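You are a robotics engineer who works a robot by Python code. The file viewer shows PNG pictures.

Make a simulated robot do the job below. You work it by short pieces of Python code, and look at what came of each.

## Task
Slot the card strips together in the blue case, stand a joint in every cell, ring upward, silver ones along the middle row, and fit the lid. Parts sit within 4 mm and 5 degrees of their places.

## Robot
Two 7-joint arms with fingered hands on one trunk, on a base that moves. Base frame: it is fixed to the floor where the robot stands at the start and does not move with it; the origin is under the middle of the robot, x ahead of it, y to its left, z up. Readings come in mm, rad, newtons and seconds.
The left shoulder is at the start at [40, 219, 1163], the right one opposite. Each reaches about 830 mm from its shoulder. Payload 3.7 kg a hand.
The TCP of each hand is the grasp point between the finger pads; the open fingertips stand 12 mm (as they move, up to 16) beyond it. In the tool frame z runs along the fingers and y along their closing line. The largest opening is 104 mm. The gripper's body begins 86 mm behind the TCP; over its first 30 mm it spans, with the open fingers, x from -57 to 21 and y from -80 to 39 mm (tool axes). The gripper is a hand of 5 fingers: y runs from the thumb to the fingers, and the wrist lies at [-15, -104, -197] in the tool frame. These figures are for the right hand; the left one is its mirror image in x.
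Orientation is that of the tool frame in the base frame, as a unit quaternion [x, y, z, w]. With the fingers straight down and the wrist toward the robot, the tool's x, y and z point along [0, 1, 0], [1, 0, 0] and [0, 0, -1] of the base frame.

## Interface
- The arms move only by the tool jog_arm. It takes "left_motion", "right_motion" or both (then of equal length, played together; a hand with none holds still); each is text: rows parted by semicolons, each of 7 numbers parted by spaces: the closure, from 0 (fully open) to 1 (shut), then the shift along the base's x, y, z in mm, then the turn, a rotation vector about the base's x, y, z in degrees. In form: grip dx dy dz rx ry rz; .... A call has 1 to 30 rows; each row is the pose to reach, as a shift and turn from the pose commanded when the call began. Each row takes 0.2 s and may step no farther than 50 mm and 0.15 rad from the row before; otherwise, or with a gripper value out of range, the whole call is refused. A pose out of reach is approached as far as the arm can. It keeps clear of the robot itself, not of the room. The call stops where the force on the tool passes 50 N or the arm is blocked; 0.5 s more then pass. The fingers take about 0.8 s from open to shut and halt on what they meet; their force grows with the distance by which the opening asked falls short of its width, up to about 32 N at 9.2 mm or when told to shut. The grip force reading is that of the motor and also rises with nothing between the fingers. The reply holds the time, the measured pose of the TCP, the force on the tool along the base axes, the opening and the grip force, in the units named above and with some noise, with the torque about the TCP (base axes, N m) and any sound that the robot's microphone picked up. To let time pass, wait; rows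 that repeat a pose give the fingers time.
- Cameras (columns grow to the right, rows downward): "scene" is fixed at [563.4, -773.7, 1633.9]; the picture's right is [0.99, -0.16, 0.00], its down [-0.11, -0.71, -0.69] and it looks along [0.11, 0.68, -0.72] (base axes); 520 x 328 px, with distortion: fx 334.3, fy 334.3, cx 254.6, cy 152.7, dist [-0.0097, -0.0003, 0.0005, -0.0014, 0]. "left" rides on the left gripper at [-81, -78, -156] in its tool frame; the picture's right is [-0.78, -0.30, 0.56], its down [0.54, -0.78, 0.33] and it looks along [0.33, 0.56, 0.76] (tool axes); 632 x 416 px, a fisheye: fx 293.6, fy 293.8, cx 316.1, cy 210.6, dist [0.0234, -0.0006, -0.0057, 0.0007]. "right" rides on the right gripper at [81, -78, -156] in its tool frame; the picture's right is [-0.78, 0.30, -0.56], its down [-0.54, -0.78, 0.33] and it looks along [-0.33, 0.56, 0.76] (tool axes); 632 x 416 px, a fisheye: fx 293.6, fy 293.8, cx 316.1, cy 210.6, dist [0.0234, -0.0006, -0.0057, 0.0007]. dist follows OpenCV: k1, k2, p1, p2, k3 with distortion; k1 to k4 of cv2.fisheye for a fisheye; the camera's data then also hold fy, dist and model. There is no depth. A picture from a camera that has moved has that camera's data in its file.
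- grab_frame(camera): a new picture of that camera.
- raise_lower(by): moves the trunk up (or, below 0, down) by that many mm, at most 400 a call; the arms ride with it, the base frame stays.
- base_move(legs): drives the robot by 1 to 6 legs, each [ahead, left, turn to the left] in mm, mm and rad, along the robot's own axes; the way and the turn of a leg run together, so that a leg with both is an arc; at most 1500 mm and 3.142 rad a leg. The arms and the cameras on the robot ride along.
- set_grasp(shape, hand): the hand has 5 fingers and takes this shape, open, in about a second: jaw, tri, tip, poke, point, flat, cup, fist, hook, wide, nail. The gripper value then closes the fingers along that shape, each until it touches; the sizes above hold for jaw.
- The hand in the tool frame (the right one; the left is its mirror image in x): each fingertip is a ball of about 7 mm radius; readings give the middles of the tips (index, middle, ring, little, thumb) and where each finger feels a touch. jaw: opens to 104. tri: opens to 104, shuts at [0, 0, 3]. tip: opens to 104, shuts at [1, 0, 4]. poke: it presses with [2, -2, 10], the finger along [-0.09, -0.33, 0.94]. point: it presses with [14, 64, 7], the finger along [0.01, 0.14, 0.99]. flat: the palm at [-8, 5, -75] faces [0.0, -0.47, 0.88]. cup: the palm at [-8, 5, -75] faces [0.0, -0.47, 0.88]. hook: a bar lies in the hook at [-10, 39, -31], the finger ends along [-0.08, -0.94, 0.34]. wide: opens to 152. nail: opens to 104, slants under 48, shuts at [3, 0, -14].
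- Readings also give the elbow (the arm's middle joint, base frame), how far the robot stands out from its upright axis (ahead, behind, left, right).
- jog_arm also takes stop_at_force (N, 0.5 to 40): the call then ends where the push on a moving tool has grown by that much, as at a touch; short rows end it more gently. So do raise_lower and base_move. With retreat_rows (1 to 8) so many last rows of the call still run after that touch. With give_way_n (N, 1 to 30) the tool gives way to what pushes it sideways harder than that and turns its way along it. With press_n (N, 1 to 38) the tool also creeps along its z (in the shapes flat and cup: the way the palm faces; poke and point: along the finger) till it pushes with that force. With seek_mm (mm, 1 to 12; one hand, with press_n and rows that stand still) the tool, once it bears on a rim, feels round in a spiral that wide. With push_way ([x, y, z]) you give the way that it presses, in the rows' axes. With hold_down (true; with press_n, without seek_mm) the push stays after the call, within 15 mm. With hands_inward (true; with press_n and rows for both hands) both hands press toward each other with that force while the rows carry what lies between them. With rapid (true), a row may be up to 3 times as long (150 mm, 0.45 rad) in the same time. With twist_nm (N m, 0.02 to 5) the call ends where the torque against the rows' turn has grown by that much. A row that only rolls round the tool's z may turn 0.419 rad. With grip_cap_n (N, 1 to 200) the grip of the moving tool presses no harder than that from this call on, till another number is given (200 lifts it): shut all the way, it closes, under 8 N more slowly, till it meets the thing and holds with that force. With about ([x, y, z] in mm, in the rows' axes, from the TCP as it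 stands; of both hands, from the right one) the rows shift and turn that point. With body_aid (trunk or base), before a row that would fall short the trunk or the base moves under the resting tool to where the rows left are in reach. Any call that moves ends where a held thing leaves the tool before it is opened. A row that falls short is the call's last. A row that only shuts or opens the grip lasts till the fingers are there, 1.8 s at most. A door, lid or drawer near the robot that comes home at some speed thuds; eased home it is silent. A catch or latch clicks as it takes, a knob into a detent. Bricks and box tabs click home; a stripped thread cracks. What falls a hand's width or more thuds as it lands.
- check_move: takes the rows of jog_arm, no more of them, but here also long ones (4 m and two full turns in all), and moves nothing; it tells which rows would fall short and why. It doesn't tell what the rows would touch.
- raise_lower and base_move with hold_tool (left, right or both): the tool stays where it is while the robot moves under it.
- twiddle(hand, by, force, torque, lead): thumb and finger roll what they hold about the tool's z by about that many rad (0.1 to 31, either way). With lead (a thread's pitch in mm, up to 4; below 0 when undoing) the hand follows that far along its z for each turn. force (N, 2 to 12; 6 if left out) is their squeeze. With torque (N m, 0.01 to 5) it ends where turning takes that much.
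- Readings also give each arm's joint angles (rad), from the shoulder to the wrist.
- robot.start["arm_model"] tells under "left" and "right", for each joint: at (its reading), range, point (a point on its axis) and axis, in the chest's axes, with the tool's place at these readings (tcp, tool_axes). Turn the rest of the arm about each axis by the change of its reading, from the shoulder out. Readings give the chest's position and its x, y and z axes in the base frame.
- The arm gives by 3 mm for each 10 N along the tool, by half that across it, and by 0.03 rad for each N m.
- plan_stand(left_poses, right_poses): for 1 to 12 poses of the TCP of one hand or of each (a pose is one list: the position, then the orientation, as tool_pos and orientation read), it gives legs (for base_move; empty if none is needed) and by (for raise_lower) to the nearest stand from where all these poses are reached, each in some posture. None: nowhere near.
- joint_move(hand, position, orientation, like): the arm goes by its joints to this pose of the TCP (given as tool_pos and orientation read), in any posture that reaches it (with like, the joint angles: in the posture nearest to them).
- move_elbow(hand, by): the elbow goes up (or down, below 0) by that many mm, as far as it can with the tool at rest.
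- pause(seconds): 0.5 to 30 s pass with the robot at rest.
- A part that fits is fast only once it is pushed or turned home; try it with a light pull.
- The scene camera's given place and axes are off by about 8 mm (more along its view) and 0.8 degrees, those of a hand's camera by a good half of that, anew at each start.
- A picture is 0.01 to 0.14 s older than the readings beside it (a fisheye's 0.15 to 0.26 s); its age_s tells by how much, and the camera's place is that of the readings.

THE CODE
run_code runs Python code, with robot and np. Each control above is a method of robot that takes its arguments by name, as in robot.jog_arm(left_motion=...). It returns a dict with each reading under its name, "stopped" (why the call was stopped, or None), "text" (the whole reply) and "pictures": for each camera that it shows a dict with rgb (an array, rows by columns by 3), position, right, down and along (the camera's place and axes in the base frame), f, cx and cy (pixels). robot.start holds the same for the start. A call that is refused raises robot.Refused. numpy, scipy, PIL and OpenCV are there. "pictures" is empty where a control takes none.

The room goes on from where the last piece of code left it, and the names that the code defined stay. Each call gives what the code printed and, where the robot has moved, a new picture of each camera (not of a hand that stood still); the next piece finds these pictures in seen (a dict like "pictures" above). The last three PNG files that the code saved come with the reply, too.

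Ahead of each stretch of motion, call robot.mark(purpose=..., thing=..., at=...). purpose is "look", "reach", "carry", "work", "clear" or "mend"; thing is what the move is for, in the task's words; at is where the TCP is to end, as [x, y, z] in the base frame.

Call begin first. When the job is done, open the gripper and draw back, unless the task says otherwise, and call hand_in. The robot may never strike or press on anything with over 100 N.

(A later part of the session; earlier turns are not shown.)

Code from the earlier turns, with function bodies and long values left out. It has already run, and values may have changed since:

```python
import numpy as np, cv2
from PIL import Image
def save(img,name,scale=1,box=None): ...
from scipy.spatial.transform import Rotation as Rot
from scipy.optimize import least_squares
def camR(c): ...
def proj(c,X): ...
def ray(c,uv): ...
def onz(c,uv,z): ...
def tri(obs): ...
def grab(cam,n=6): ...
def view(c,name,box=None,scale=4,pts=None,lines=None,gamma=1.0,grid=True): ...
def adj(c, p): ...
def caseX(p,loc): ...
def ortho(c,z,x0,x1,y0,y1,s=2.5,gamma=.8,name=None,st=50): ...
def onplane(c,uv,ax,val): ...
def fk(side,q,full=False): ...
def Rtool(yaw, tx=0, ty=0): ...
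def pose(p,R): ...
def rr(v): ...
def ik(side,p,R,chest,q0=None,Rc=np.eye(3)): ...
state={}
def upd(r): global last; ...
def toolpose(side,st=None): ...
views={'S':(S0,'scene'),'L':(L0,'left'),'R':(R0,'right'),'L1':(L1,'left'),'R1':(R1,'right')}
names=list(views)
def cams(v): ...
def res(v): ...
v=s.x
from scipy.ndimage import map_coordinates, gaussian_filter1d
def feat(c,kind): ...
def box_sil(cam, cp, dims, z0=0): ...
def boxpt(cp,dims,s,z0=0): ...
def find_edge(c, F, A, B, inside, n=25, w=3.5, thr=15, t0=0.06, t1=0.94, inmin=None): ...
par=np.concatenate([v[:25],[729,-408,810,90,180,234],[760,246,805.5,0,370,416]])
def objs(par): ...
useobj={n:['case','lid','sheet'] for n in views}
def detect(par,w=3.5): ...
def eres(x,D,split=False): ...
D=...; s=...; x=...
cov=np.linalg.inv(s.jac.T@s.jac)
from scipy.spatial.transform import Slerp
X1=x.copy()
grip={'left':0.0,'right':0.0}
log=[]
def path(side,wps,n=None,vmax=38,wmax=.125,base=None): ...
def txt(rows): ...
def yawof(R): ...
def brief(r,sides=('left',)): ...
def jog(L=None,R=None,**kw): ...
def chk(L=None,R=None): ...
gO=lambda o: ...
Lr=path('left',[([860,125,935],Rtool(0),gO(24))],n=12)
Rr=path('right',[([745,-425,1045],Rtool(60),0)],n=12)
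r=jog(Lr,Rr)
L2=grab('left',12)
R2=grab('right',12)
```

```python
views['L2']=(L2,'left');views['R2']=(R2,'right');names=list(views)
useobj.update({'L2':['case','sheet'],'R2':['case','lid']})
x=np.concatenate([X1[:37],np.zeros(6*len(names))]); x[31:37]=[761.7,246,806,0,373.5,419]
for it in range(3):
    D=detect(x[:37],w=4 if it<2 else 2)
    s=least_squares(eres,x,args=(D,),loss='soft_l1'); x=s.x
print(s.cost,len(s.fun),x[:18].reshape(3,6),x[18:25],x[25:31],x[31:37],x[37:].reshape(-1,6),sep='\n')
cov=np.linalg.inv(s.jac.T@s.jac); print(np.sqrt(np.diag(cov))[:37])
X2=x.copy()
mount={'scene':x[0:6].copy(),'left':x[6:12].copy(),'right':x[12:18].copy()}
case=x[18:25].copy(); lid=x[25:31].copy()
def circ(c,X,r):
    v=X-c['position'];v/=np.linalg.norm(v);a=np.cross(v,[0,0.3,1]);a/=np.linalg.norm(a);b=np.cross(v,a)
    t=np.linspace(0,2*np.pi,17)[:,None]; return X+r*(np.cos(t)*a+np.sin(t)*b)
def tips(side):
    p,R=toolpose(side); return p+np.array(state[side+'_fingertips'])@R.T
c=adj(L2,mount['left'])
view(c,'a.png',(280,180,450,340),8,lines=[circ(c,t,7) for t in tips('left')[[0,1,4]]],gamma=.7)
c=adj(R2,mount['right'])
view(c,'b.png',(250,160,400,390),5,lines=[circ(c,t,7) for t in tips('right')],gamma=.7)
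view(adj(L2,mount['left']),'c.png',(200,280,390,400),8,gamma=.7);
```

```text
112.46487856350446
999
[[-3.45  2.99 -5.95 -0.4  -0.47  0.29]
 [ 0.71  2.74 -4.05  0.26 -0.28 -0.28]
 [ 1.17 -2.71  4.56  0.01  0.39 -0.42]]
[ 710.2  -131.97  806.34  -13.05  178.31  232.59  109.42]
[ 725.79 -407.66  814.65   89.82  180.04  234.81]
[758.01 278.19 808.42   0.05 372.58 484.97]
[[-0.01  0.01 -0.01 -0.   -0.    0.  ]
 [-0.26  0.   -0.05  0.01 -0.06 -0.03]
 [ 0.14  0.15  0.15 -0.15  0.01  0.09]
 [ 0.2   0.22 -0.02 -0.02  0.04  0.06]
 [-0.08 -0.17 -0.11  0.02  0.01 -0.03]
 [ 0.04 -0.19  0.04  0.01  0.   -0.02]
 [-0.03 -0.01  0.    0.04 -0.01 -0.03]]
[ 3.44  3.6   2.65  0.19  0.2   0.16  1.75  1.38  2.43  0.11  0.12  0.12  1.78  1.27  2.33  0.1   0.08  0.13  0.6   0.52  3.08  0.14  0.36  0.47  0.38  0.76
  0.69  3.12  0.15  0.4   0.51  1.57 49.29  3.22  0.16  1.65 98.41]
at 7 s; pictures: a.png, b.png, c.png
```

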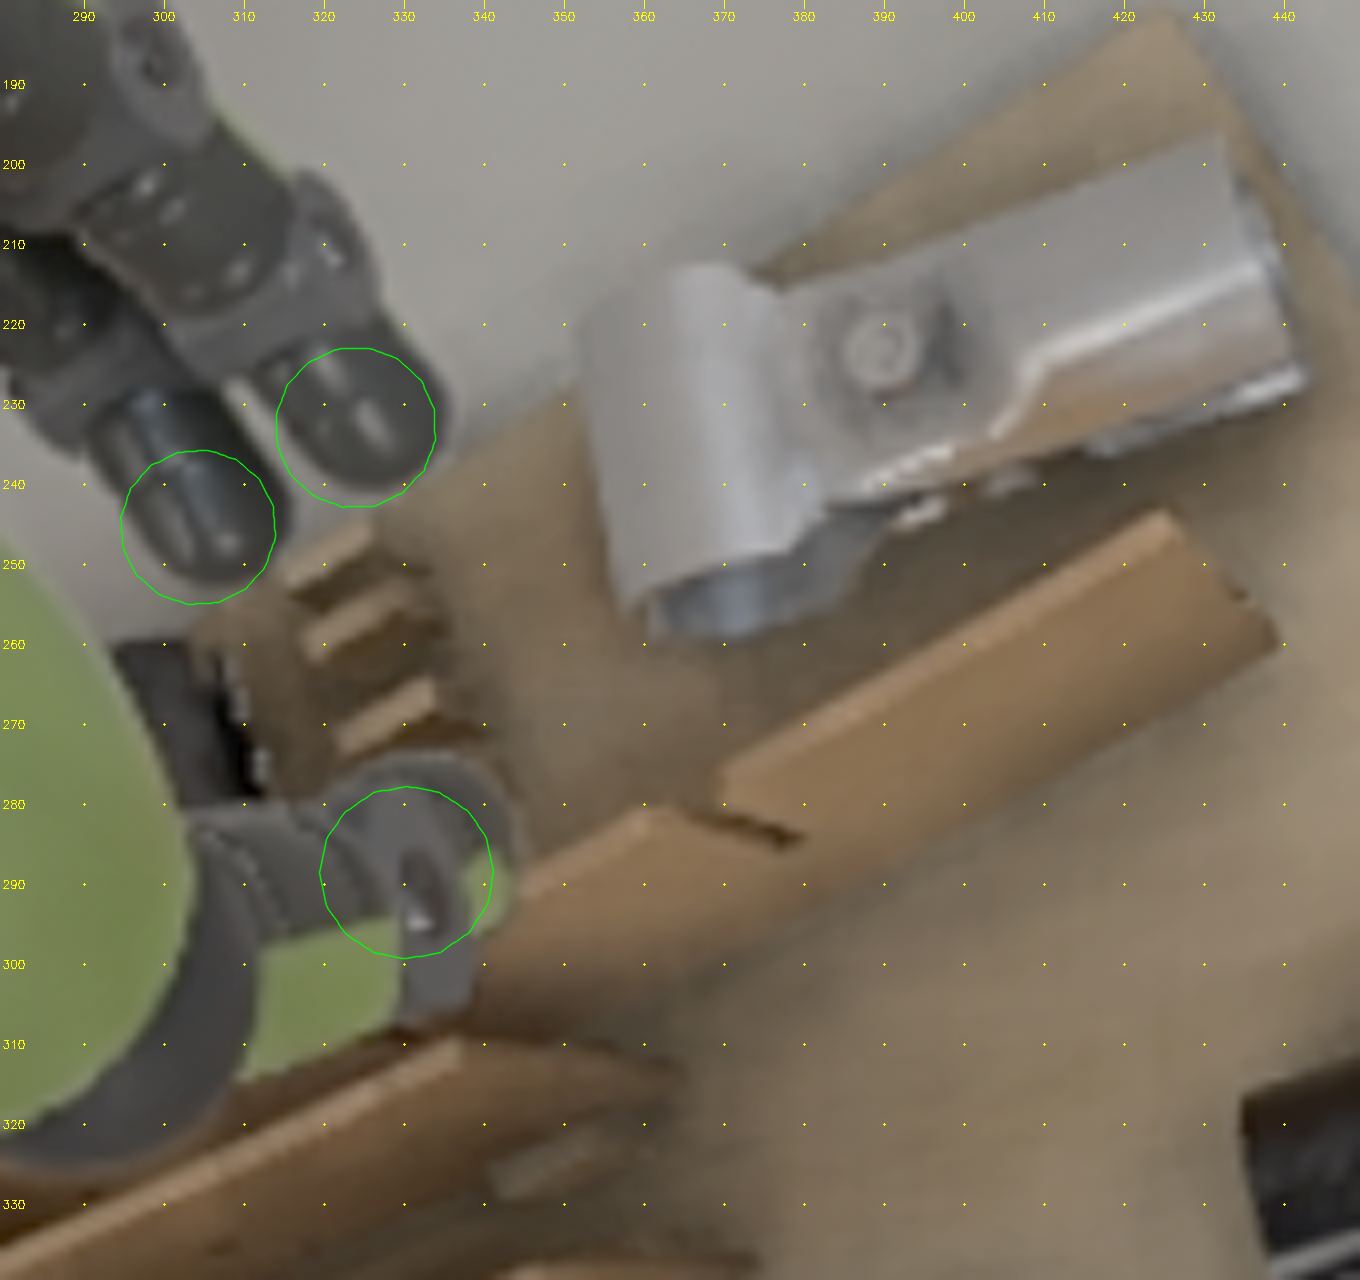

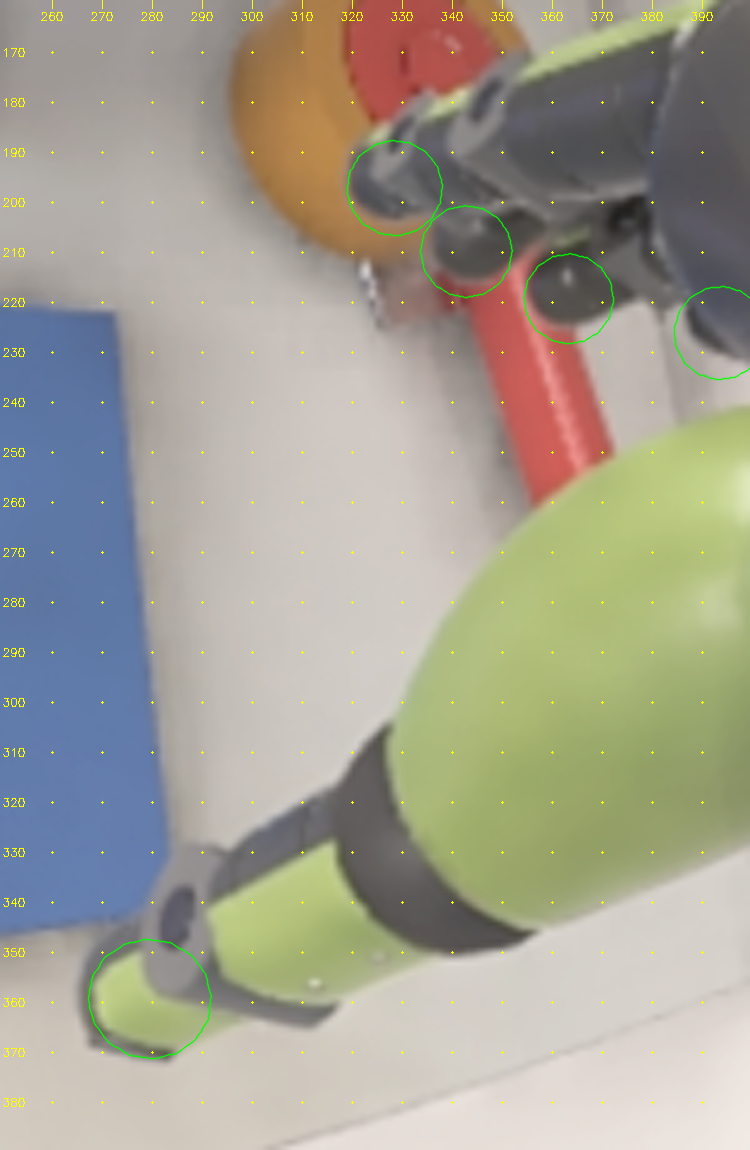

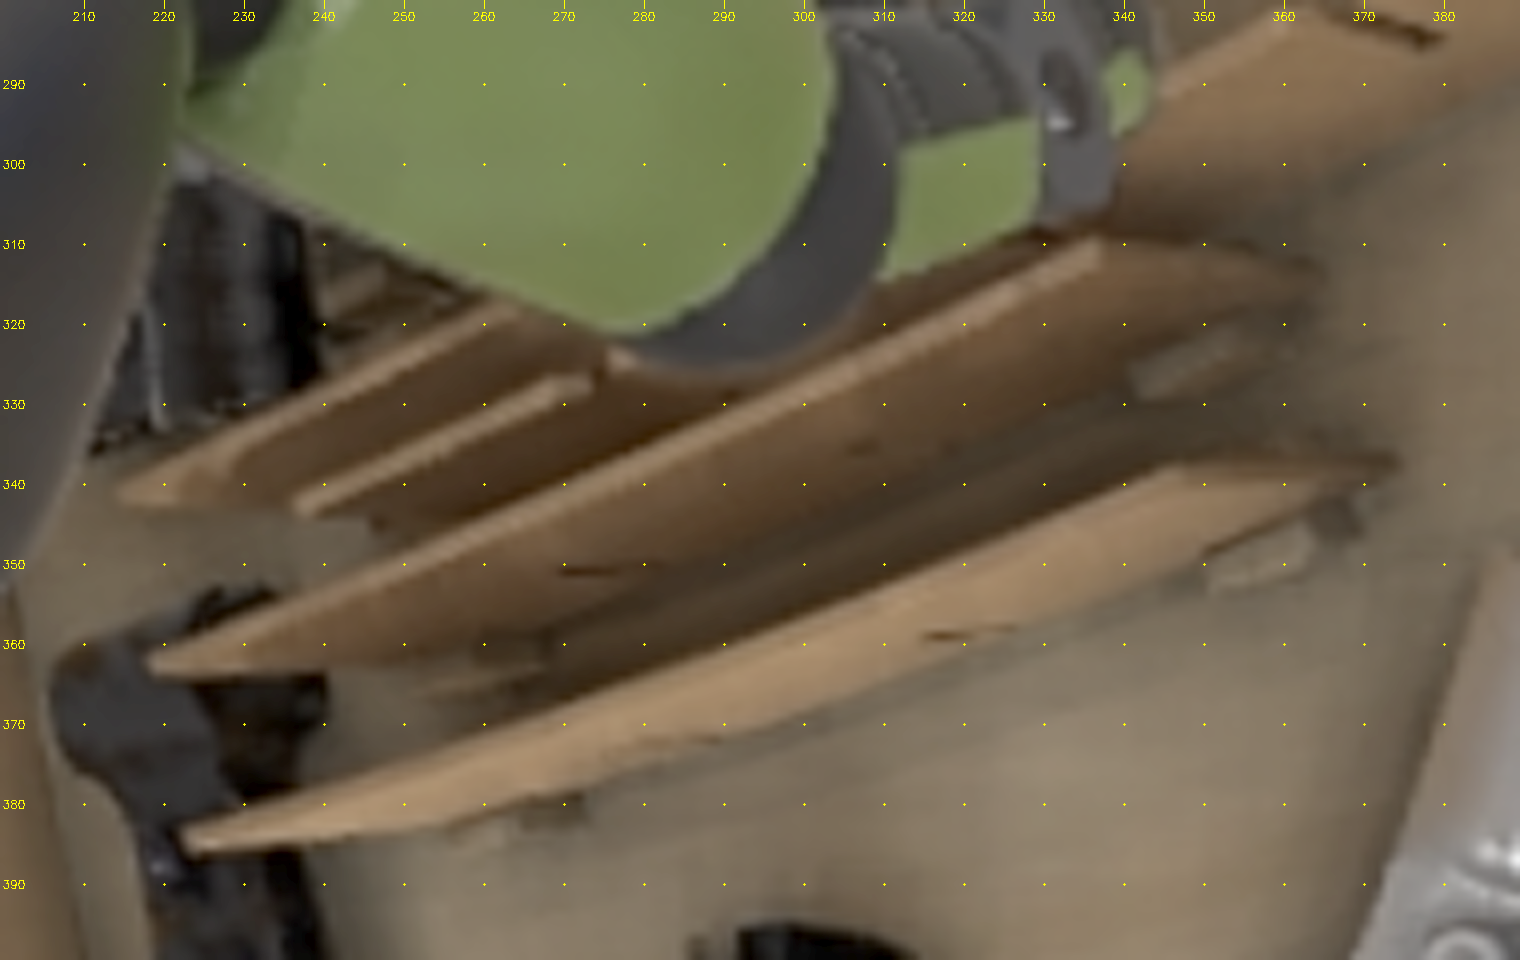

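```python
def CV(n): return adj(views[n][0],mount[views[n][1]])
def T_(**o):
    X,res=tri([(CV(c),uv) for c,uv in o.items()]); return X.round(1).tolist(),[a.tolist() for a in res]
print('A top r',T_(L=(429,68.7),R=(262.5,51.5),L1=(384.7,236),L2=(425,244.3),S=(304.3,118)))
print('A bot r',T_(L=(437,87.5),R=(250.7,70.5),L1=(397,245.3),R1=(81.5,70.3),L2=(439.5,260)))
print('A slot',T_(L=(410.8,92),R=(235,46.3),L1=(366.3,265),L2=(379,284)))
print('s1 top r',T_(L=(402.3,104),R=(216.5,33.5),L1=(357.5,294.5),L2=(346.5,338.3)))
print('s1 top l',T_(L=(331.3,155),L1=(286.5,354.8),L2=(222,384.3),S=(277,76.3)))
print('s2 top r',T_(L=(395.5,97.5),L1=(347.5,282.5),L2=(337,310.5)))
print('s2 top l',T_(L=(326.8,146.5),L1=(280,342.3),L2=(218,362.3)))
print('s3 top l',T_(L=(322.5,138.5),L2=(214,341)))
print('B far',T_(S=(294.7,58.7),L=(279,157.5),L1=(231,341.5)))
print('B near',T_(S=(242.5,64),L=(303,236)))
for z in (868,870,872): print(z,onz(CV('L2'),[(425,244.3),(236.5,342.5),(346.5,338.3),(222,384.3),(337,310.5),(218,362.3),(214,341),(262,318)],z).round(1).tolist())
def caseL(X):
    X=np.atleast_2d(X)-case[:3]; a=np.radians(case[3])
    return np.stack([np.cos(a)*X[:,0]+np.sin(a)*X[:,1],-np.sin(a)*X[:,0]+np.cos(a)*X[:,1],X[:,2]],1)
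def rect(c,O,U,V,u0,u1,v0,v1,s=6,gamma=.7,name=None,st=10,gain=1):
    us=np.arange(u0,u1,1/s); vs=np.arange(v1,v0,-1/s); Uu,Vv=np.meshgrid(us,vs)
    uv=proj(c,np.array(O)+Uu.reshape(-1,1)*np.array(U)+Vv.reshape(-1,1)*np.array(V)).astype(np.float32)
    a=cv2.remap(c['rgb'],uv[:,0].reshape(Uu.shape),uv[:,1].reshape(Uu.shape),cv2.INTER_CUBIC)
    a=np.ascontiguousarray(np.clip(gain*255*(a/255.)**gamma,0,255).astype(np.uint8))
    for u in np.arange(np.ceil(u0/st)*st,u1,st):
        cv2.putText(a,str(int(u)),(int((u-u0)*s)-10,12),0,.38,(255,255,0),1)
        for v_ in np.arange(np.ceil(v0/st)*st,v1,st): cv2.circle(a,(int(round((u-u0)*s)),int(round((v1-v_)*s))),1,(255,255,0),-1)
    for v_ in np.arange(np.ceil(v0/st)*st,v1,st): cv2.putText(a,str(int(v_)),(1,int((v1-v_)*s)+4),0,.38,(255,255,0),1)
    if name: Image.fromarray(a).save(name)
    return a
def caxes():
    a=np.radians(case[3]); return np.array([np.cos(a),np.sin(a),0]),np.array([-np.sin(a),np.cos(a),0]),np.array([0,0,1.])
ex,ey,ez=caxes()
ims=[rect(CV(n),case[:3]+sg*ey*(case[5]/2-3-3),ex,ez,-60,60,-5,85,s=6,gain=1.3) for n,sg in (('R1',1),('R2',1),('L1',-1),('L',-1))]
Image.fromarray(np.vstack([np.hstack(ims[:2]),np.hstack(ims[2:])])).save('a.png')
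```

```text
A top r ([856.8, 66.3, 872.7], [[-0.4, -0.6], [0.7, 0.5], [-0.6, 1.1], [-0.8, -0.1], [-0.2, 0.3]])
A bot r ([856.6, 65.6, 813.0], [[-0.1, -0.2], [0.3, 0.8], [-0.2, 0.6], [-0.6, -0.3], [-0.0, -1.1]])
A slot ([856.0, 123.0, 844.6], [[0.3, 0.5], [0.7, -0.1], [0.0, 0.4], [-0.9, -0.3]])
s1 top r ([816.8, 158.2, 872.8], [[-0.3, 0.1], [0.9, 0.7], [-0.7, 0.4], [-0.3, 0.8]])
s1 top l ([815.8, 328.4, 873.4], [[0.1, -0.1], [-0.2, 0.3], [-0.9, 1.1], [0.4, 0.4]])
s2 top r ([844.1, 158.9, 870.5], [[-0.1, -0.0], [0.4, 0.1], [-0.5, -0.3]])
s2 top l ([844.2, 329.5, 870.9], [[0.3, 0.2], [-0.0, -0.1], [-0.5, -0.1]])
s3 top l ([871.3, 330.0, 870.8], [[0.3, 0.2], [-0.6, -0.3]])
B far ([914.5, 443.9, 872.5], [[-0.0, 0.7], [-1.0, -0.9], [-0.1, 0.9]])
B near ([691.2, 443.5, 874.5], [[0.1, -0.2], [0.4, 0.3]])
868 [[858.1, 66.2, 868.0], [858.4, 292.5, 868.0], [818.1, 160.1, 868.0], [817.6, 333.2, 868.0], [844.4, 159.8, 868.0], [844.7, 332.3, 868.0], [871.8, 332.5, 868.0], [871.4, 246.2, 868.0]]
870 [[857.4, 66.0, 870.0], [857.7, 290.4, 870.0], [817.8, 159.1, 870.0], [817.2, 330.7, 870.0], [843.8, 158.8, 870.0], [844.1, 329.8, 870.0], [871.0, 330.0, 870.0], [870.6, 244.4, 870.0]]
872 [[856.7, 65.9, 872.0], [857.0, 288.2, 872.0], [817.4, 158.1, 872.0], [816.9, 328.1, 872.0], [843.2, 157.8, 872.0], [843.5, 327.2, 872.0], [870.2, 327.4, 872.0], [869.8, 242.6, 872.0]]
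at 7 s; pictures: a.png
```

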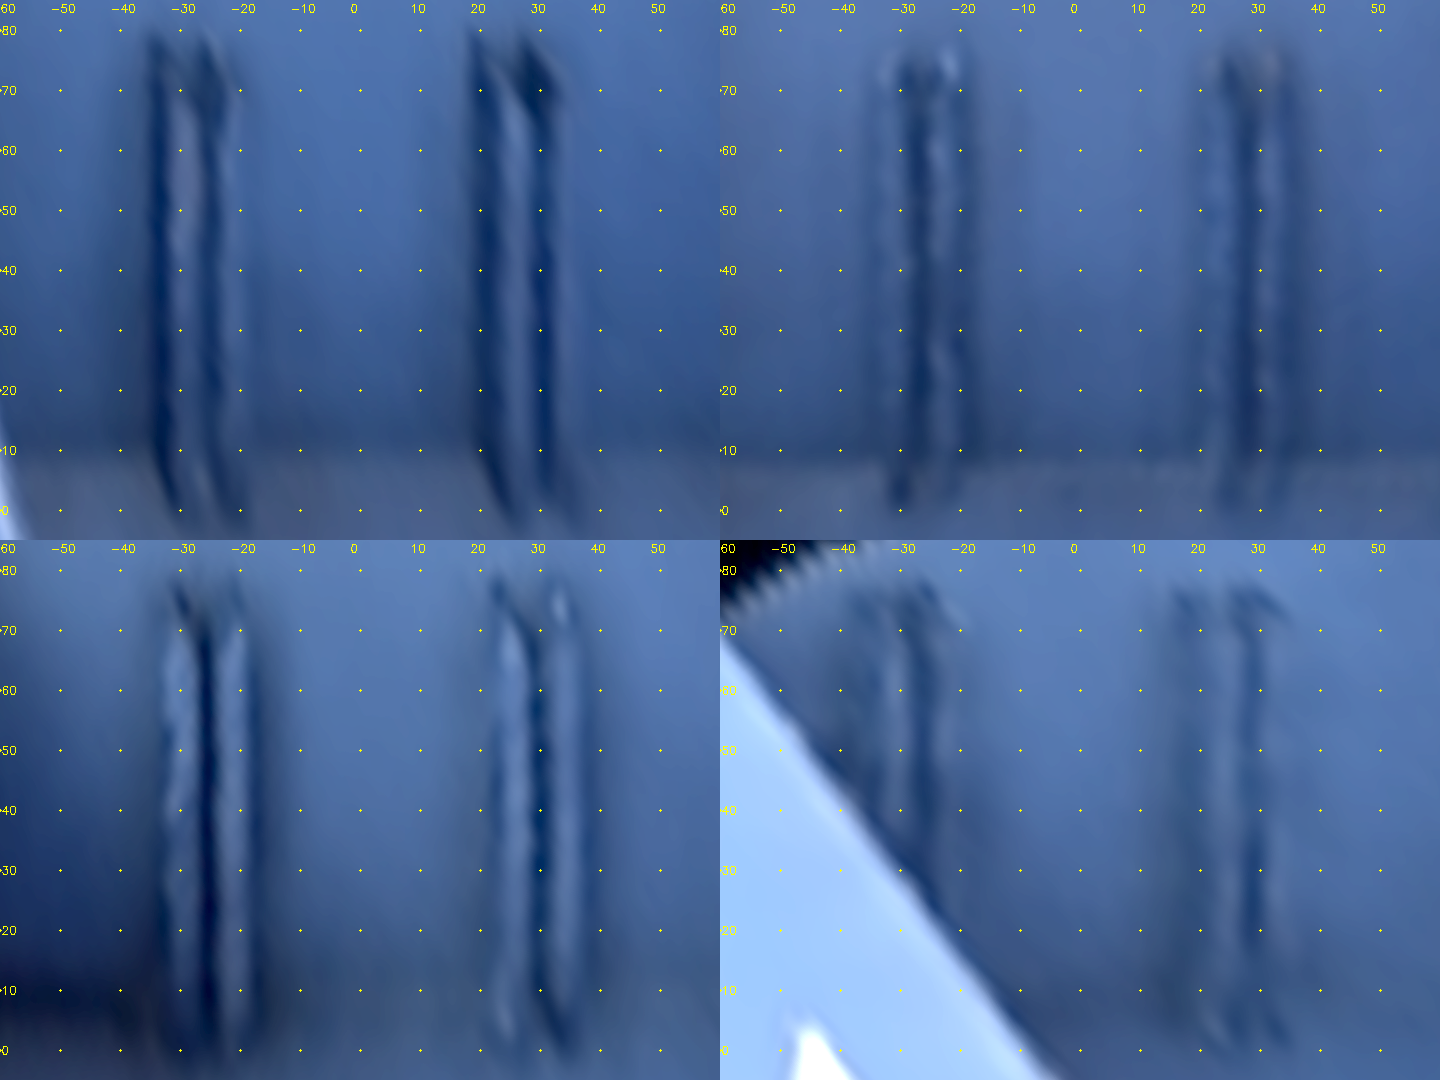

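```python
robot.mark(purpose='reach',thing='long card strip',at=[857,123,861])
rows=path('left',[([857,123,905],Rtool(0),gO(20)),([857,123,861],Rtool(0),gO(16))],vmax=22)
rows+=[(1.0,rows[-1][1],rows[-1][2])]
r=jog(rows,grip_cap_n=14); print(state['left_fingertips']); print([l for l in r['text'].split('\n') if 'touch' in l or 'feel' in l])
L3=grab('left',8); view(L3,'a.png',(200,160,480,416),5,gamma=.7);
```

```text
left p [855.9 122.1 862. ] yaw 0.08 z-axis [0.001, 0.007, -1.0] F [-0.2, -0.1, 0.5] M [0.01, 0.01, 0.0] open 0.0 gf 14.0 elbow [513.3, 308.2, 1045.0]
t 9.6 stopped: None {'left_touch': [[-9.6, 1.1, 3.9], [8.8, 1.4, 3.3], None, None, [-0.1, -0.7, 2.6]]}
[[-9.1, 4.9, 4.3], [9.4, 6.2, 3.6], [23.0, -7.1, -60.0], [36.7, -8.2, -65.9], [0.0, -7.7, 3.2]]
['left_touch: [[-9.6, 1.1, 3.9], [8.8, 1.4, 3.3], -, -, [-0.1, -0.7, 2.6]]']
at 10 s; pictures: scene, left, a.png
```

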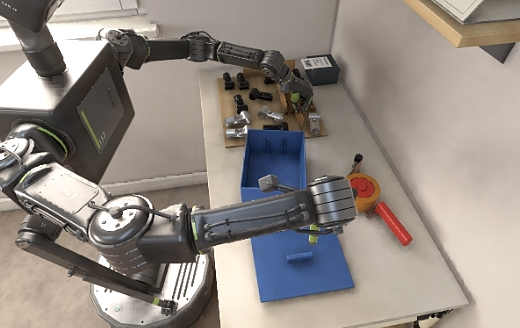

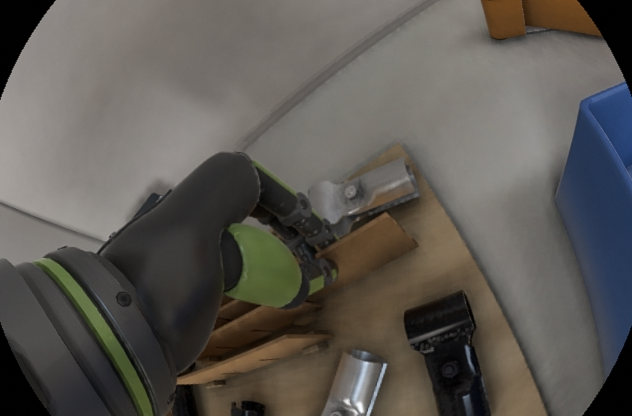

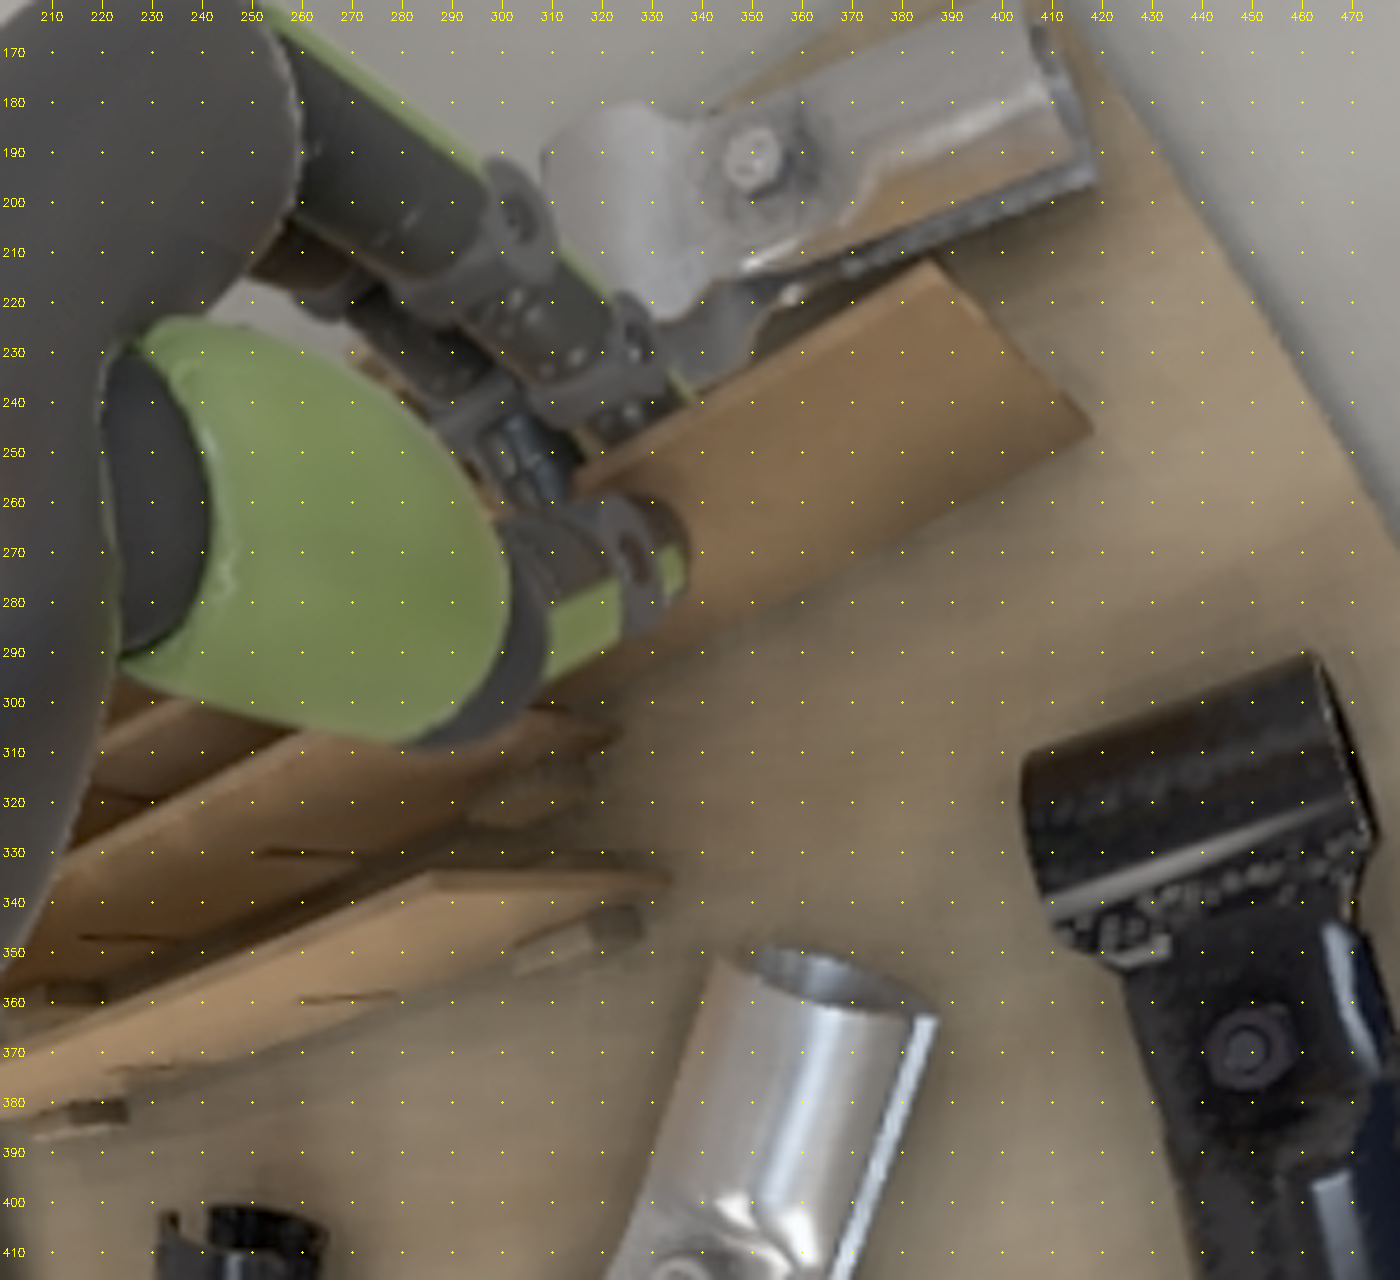

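```python
p,R=toolpose('left')
def stripc(c,u,L,zb,H=60): return np.array([c+u*a*L/2+np.array([0,0,zb+h*H]) for a,h in((-1,0),(1,0),(1,1),(-1,1),(-1,0))])
SA=(stripc(np.array([856.8,177.5,0]),np.array([0,1.,0]),223.5,812)-p)@R; print(SA)
tgt=caseX(case,[27.5,-55,0])[0]; tgt[2]=978
print(tgt, proj(CV('R2'),tgt+SA@Rtool(case[3]).T), proj(CV('S'),tgt+SA@Rtool(case[3]).T))
robot.mark(purpose='carry',thing='long card strip',at=[float(tgt[0]),float(tgt[1]),860])
rows=path('left',[(p+[0,0,30],Rtool(0),1),(p+[0,0,85],Rtool(0),1),([835,70,985],Rtool(-2),1),((tgt+[0,0,10]),Rtool(case[3]),1),(tgt,Rtool(case[3]),1)],vmax=30)
r=jog(rows); print(state['left_fingertips'],state['left_touch'])
L4=grab('left',12);R4=grab('right',12);S4=grab('scene',8)
def cam(c,side): return adj(c,mount[side])
p,R=toolpose('left')
view(cam(L4,'left'),'a.png',(130,120,520,416),4,gamma=.7,lines=[p+SA@R.T])
view(cam(R4,'right'),'b.png',(110,0,310,160),7,gamma=.7,lines=[p+SA@R.T])
view(cam(S4,'scene'),'c.png',(200,50,340,200),7,gamma=.7,lines=[p+SA@R.T]);
```

```text
[[-56.7    0.75  49.6 ]
 [166.79   1.06  51.18]
 [167.22   1.15  -8.82]
 [-56.28   0.83 -10.4 ]
 [-56.7    0.75  49.6 ]]
[ 724.56 -191.76  978.  ] [[211.46 125.04]
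 [250.77  26.62]
 [268.29  -1.26]
 [229.93  91.43]
 [211.46 125.04]] [[283.33 184.49]
 [284.47 128.25]
 [285.6  113.38]
 [284.63 169.79]
 [283.33 184.49]]
left p [ 726.4 -192.   977.4] yaw -12.91 z-axis [-0.005, -0.004, -1.0] F [-0.7, 0.3, 0.1] M [-0.02, -0.02, -0.03] open 0.0 gf 14.3 elbow [588.7, 117.3, 1067.7]
t 14.2 stopped: None {'left_touch': [[-6.9, -0.6, 4.0], [10.1, 0.6, 3.1], None, None, [0.4, -2.4, 2.3]]}
[[-7.2, 5.1, 3.9], [10.3, 5.8, 3.4], [24.7, -4.0, -64.9], [37.9, -5.3, -69.2], [1.3, -6.9, 2.6]] [[-6.9, -0.6, 4.0], [10.1, 0.6, 3.1], None, None, [0.4, -2.4, 2.3]]
at 14 s; pictures: scene, left, a.png, b.png, c.png
```

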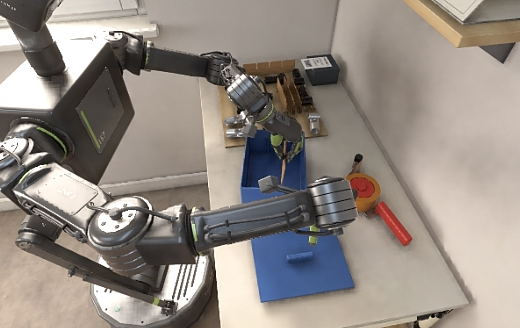

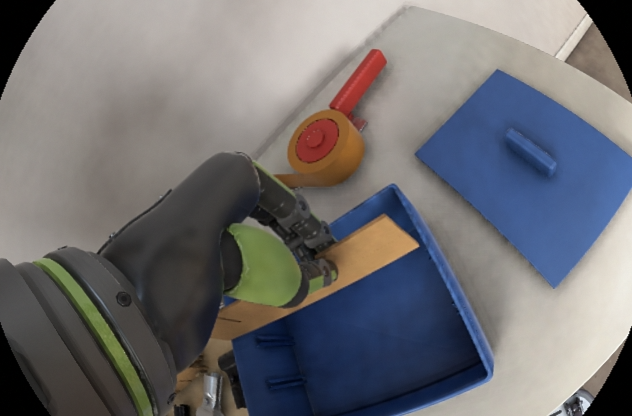

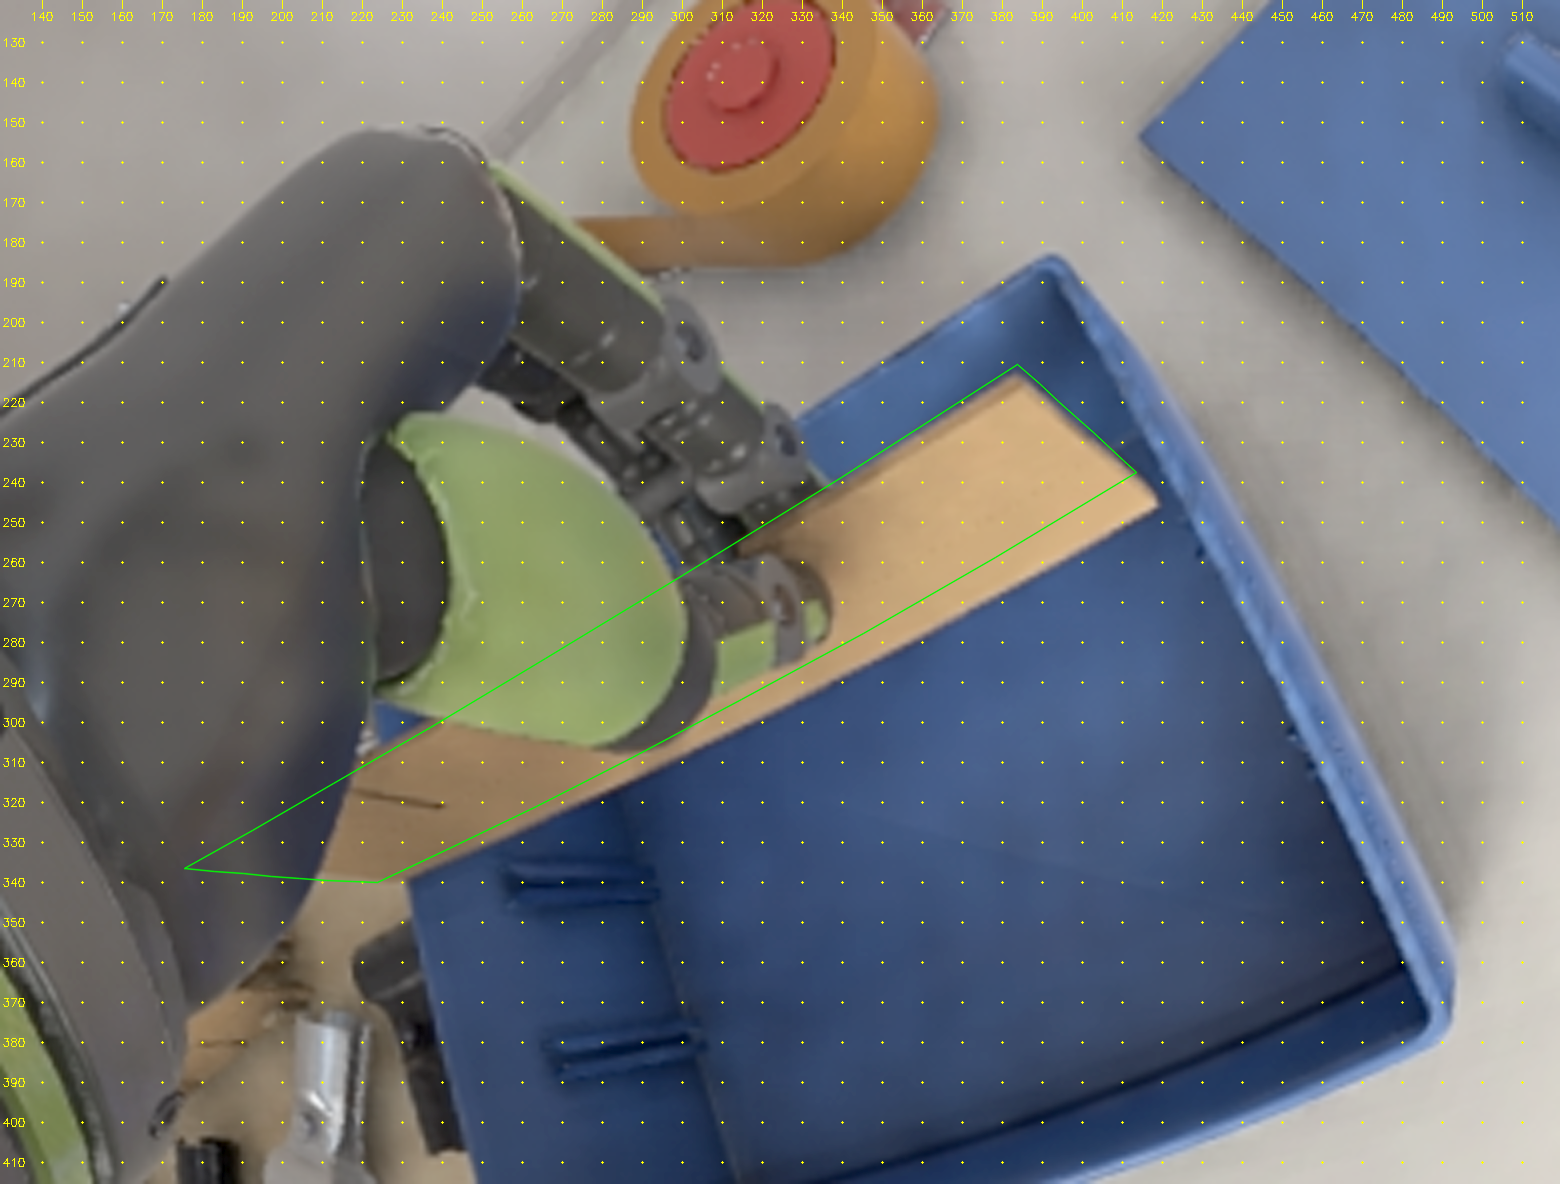

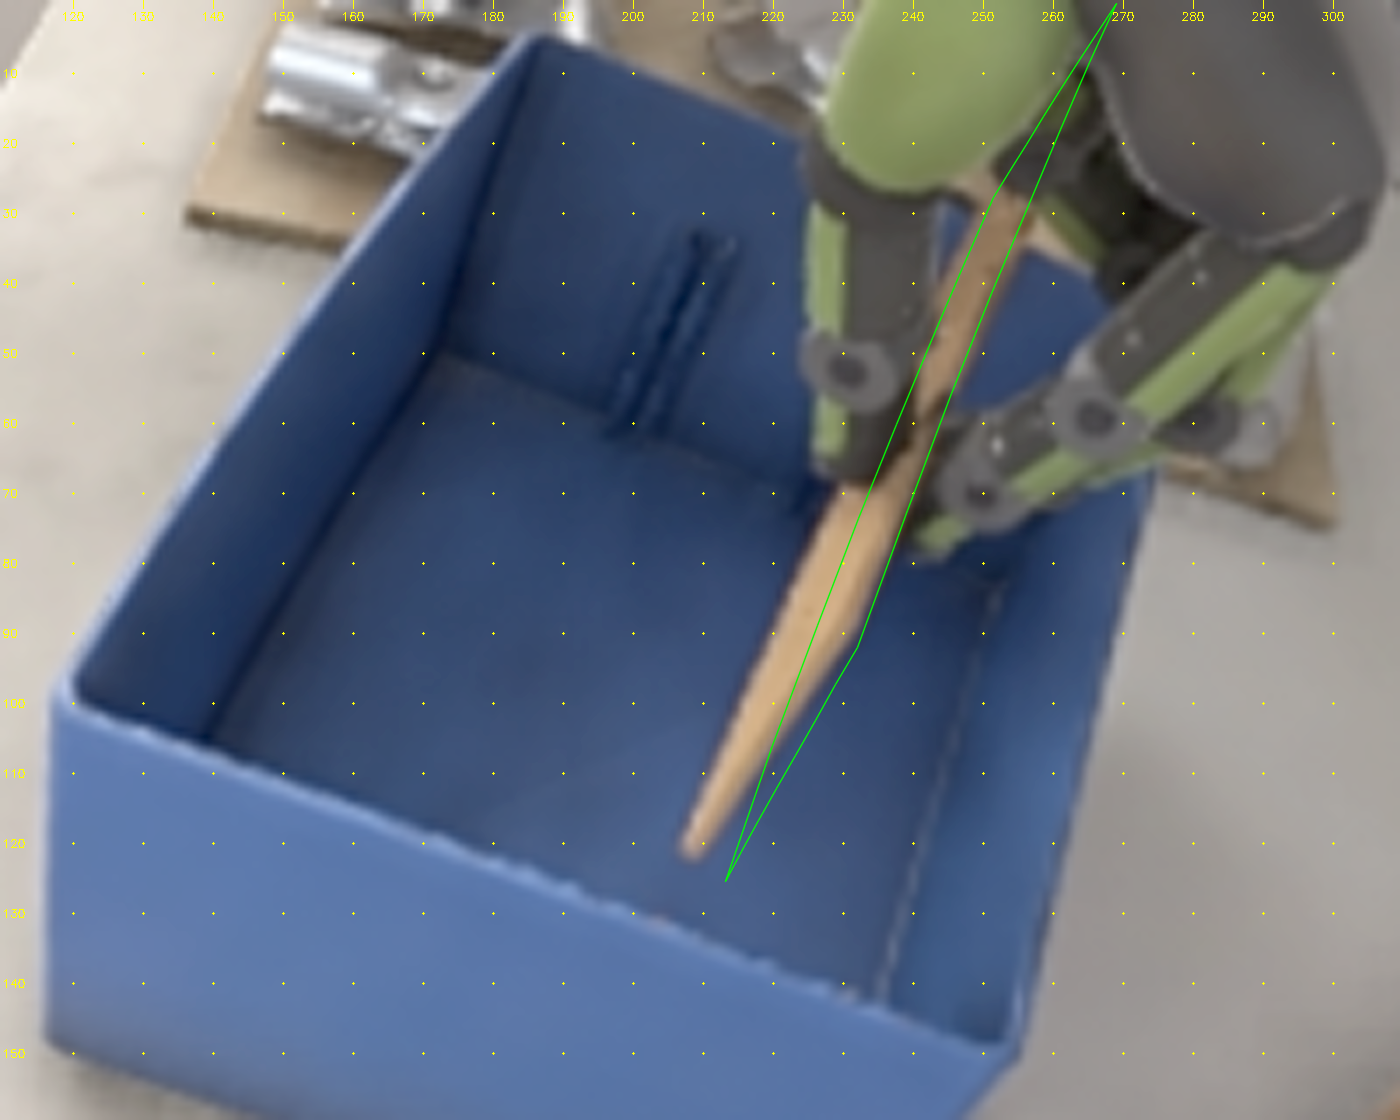

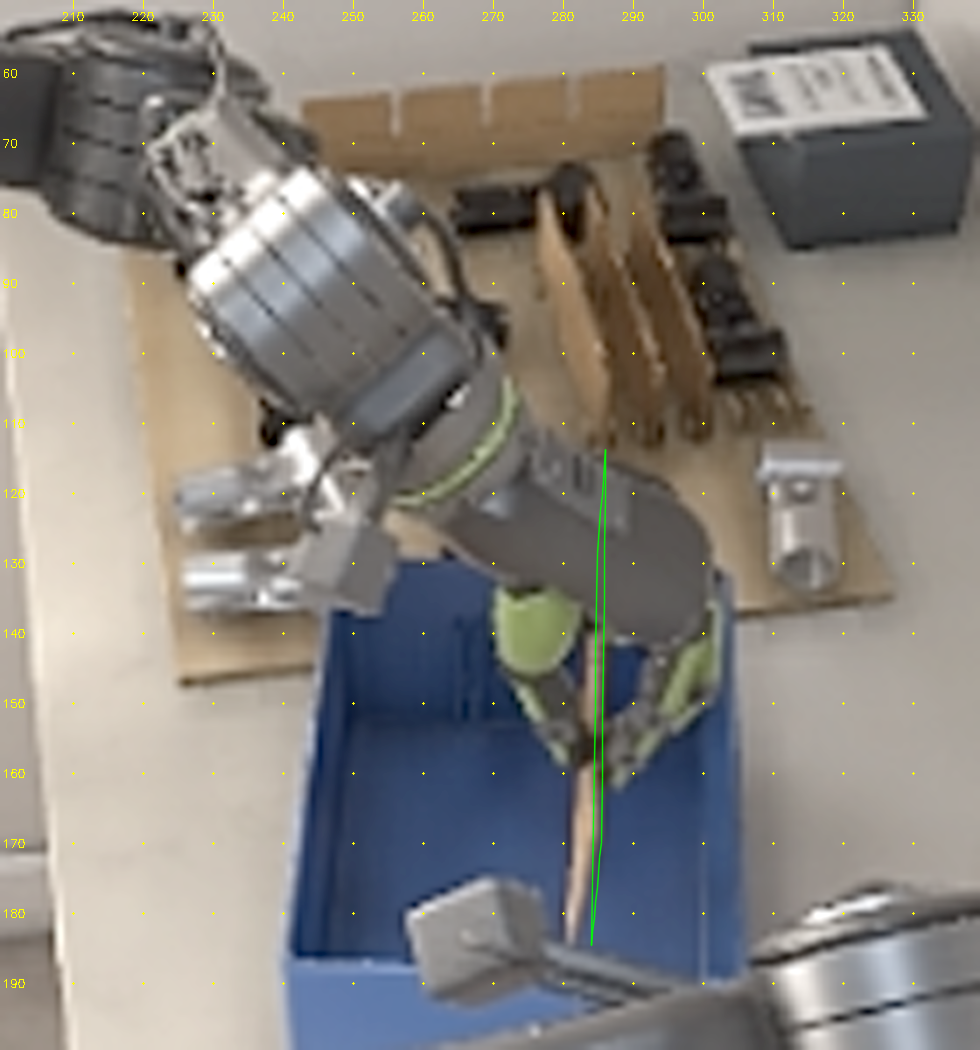

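```python
def bundle(w=3):
    global names,XB,mount,case,lid
    names=list(views)
    x=np.concatenate([XB[:37],np.zeros(6*len(names))]); x[31:37]=[758,245,x[33],0,372.5,418]
    for it in range(2):
        D=detect(x[:37],w=w if it<1 else 2)
        s=least_squares(eres,x,args=(D,),loss='soft_l1',max_nfev=15); x=s.x
    XB=x.copy(); mount={'scene':x[0:6].copy(),'left':x[6:12].copy(),'right':x[12:18].copy()}
    case=x[18:25].copy(); lid=x[25:31].copy()
    print(s.cost,len(s.fun),x[:18].reshape(3,6),x[18:25],x[25:31],x[33],x[37:].reshape(-1,6)[-3:],sep='\n')
    return D
XB=X2.copy()
views['L4']=(L4,'left');useobj['L4']=['case','lid']
D=bundle()
def gbox_pt(P,dims,s): # P: (pos,R)
    return P[0]+P[1]@((np.array(s)-.5)*np.array(dims))
def gbox_sil(c,P,dims):
    l=P[1].T@(c['position']-P[0]); h=np.array(dims)/2
    vis=lambda ax,s:(l[ax]>h[ax]) if s else (l[ax]<-h[ax]); E=[]
    for ax in range(3):
        o=[i for i in range(3) if i!=ax]
        for s0 in (0,1):
            for s1 in (0,1):
                if vis(o[0],s0)!=vis(o[1],s1) and dims[ax]>10:
                    A=[0,0,0];A[o[0]]=s0;A[o[1]]=s1;B=list(A);B[ax]=1;E.append((tuple(A),tuple(B)))
    return E
def Pof(P0,v): return (P0[0]+v[:3],Rot.from_rotvec(np.radians(v[3:6])).as_matrix()@P0[1])
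def fit_strip(cs,P0,dims,ws=(8,5,3,2),freedims=False,prior=(5,5,5,8,8,8),verbose=True,kind='brown',chkf=lambda i,o:i>30 and o<10):
    v=np.zeros(9); dims=np.array(dims,float)
    for w in ws:
        P=Pof(P0,v); dm=dims+v[6:]; D=[]
        for ci,c in enumerate(cs):
            F=feat(c,kind)
            if kind=='brown': F=F-np.maximum(0,c['rgb'][...,1].astype(float)-c['rgb'][...,0])*6
            F=np.clip(F,-60,70) if kind=='brown' else F
            for a,b in gbox_sil(c,P,dm):
                A=gbox_pt(P,dm,a);B=gbox_pt(P,dm,b)
                e=find_edge(c,F,A,B,P[0],n=int(np.linalg.norm(A-B)/4),w=w if c['model']=='fisheye' else min(w,3),inmin=chkf,t0=.04,t1=.96)
                if len(e)>=3: D.append((ci,a,b,np.array([k[0] for k in e]),np.array([k[1] for k in e]),np.array([k[2] for k in e])))
        def f(v,split=False):
            P=Pof(P0,v);dm=dims+v[6:];r=[]
            for ci,a,b,ts,uv,nr in D:
                A=gbox_pt(P,dm,a);B=gbox_pt(P,dm,b)
                r.append(((proj(cs[ci],A+ts[:,None]*(B-A))-uv)*nr).sum(1)/.5)
            if split: return r
            r+=[v[:6]/np.array(prior),v[6:]/(1.0 if freedims else .02)]
            return np.concatenate(r)
        s=least_squares(f,v,loss='cauchy',f_scale=max(1,w/2)); v=s.x
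    if verbose:
        for d,r_ in zip(D,f(v,True)): print(d[:3],len(r_),np.median(r_).round(2),np.std(r_).round(2))
        print('v',v,'sd',np.sqrt(np.diag(np.linalg.inv(s.jac.T@s.jac))))
    return Pof(P0,v),dims+v[6:]
def gbox_lines(P,dm):
    return [np.array([gbox_pt(P,dm,s) for s in ((k,0,0),(k,1,0),(k,1,1),(k,0,1),(k,0,0))]) for k in (0,1)]
p,R=toolpose('left')
Rs=Rot.from_euler('z',case[3]-1.2,degrees=True).as_matrix()@Rot.from_euler('y',6,degrees=True).as_matrix()
P0=(p+R@np.array([55,-1.5,20.4]),Rs)
cs=[cam(L4,'left'),cam(R4,'right')]
PA,dA=fit_strip(cs,P0,[3,223.5,60],freedims=True)
print(dA); print('corners in case frame'); print(caseL([gbox_pt(PA,dA,(.5,a,b)) for a in (0,1) for b in (0,1)]))
print('corners in tool'); print((np.array([gbox_pt(PA,dA,(.5,a,b)) for a in (0,1) for b in (0,1)])-p)@R)
view(cs[0],'a.png',(190,180,460,370),6,gamma=.7,lines=gbox_lines(PA,dA))
view(cs[1],'b.png',(180,0,310,140),7,gamma=.7,lines=gbox_lines(PA,dA))
rect(cs[1],p-R[:,0]*4,R[:,1],-R[:,2],-90,80,-30,130,s=6,name='c.png');
```

```text
159.83968169057465
1162
[[-3.71  3.9  -7.91 -0.41 -0.45  0.3 ]
 [ 0.15  2.42 -4.57  0.14 -0.39 -0.18]
 [ 1.15 -0.96  5.43  0.1   0.29 -0.29]]
[ 710.43 -132.06  804.67  -13.12  178.82  233.41  109.62]
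[ 726.27 -408.09  811.67   89.79  180.68  235.93]
807.1995803485696
[[ 0.01 -0.11  0.33  0.02 -0.01 -0.02]
 [-0.02  0.02  0.04  0.03  0.01 -0.09]
 [-0.18  0.17 -0.59 -0.19 -0.    0.01]]
(0, (0, 0, 0), (0, 1, 0)) 52 0.01 0.4
(0, (1, 0, 1), (1, 1, 1)) 16 -0.03 0.85
(0, (1, 0, 0), (1, 0, 1)) 14 0.06 0.6
(1, (0, 0, 0), (0, 1, 0)) 33 -0.06 0.86
(1, (1, 0, 1), (1, 1, 1)) 16 -0.09 0.96
(1, (1, 0, 0), (1, 0, 1)) 14 0.04 0.15
v [ 1.44  0.36 -1.37 -2.66 -0.64 -0.65  1.59 -0.01 -3.59] sd [0.22 0.51 0.5  0.31 0.42 0.11 0.38 1.   0.7 ]
[  4.59 223.49  56.41]
corners in case frame
[[  22.7  -111.87  127.32]
 [  27.41 -109.65  183.49]
 [  30.    111.3   117.91]
 [  34.7   113.51  174.08]]
corners in tool
[[-56.88  -6.49  45.7 ]
 [-54.95  -1.99 -10.5 ]
 [166.3    1.65  54.03]
 [168.23   6.15  -2.17]]
at 14 s; pictures: a.png, b.png, c.png
```

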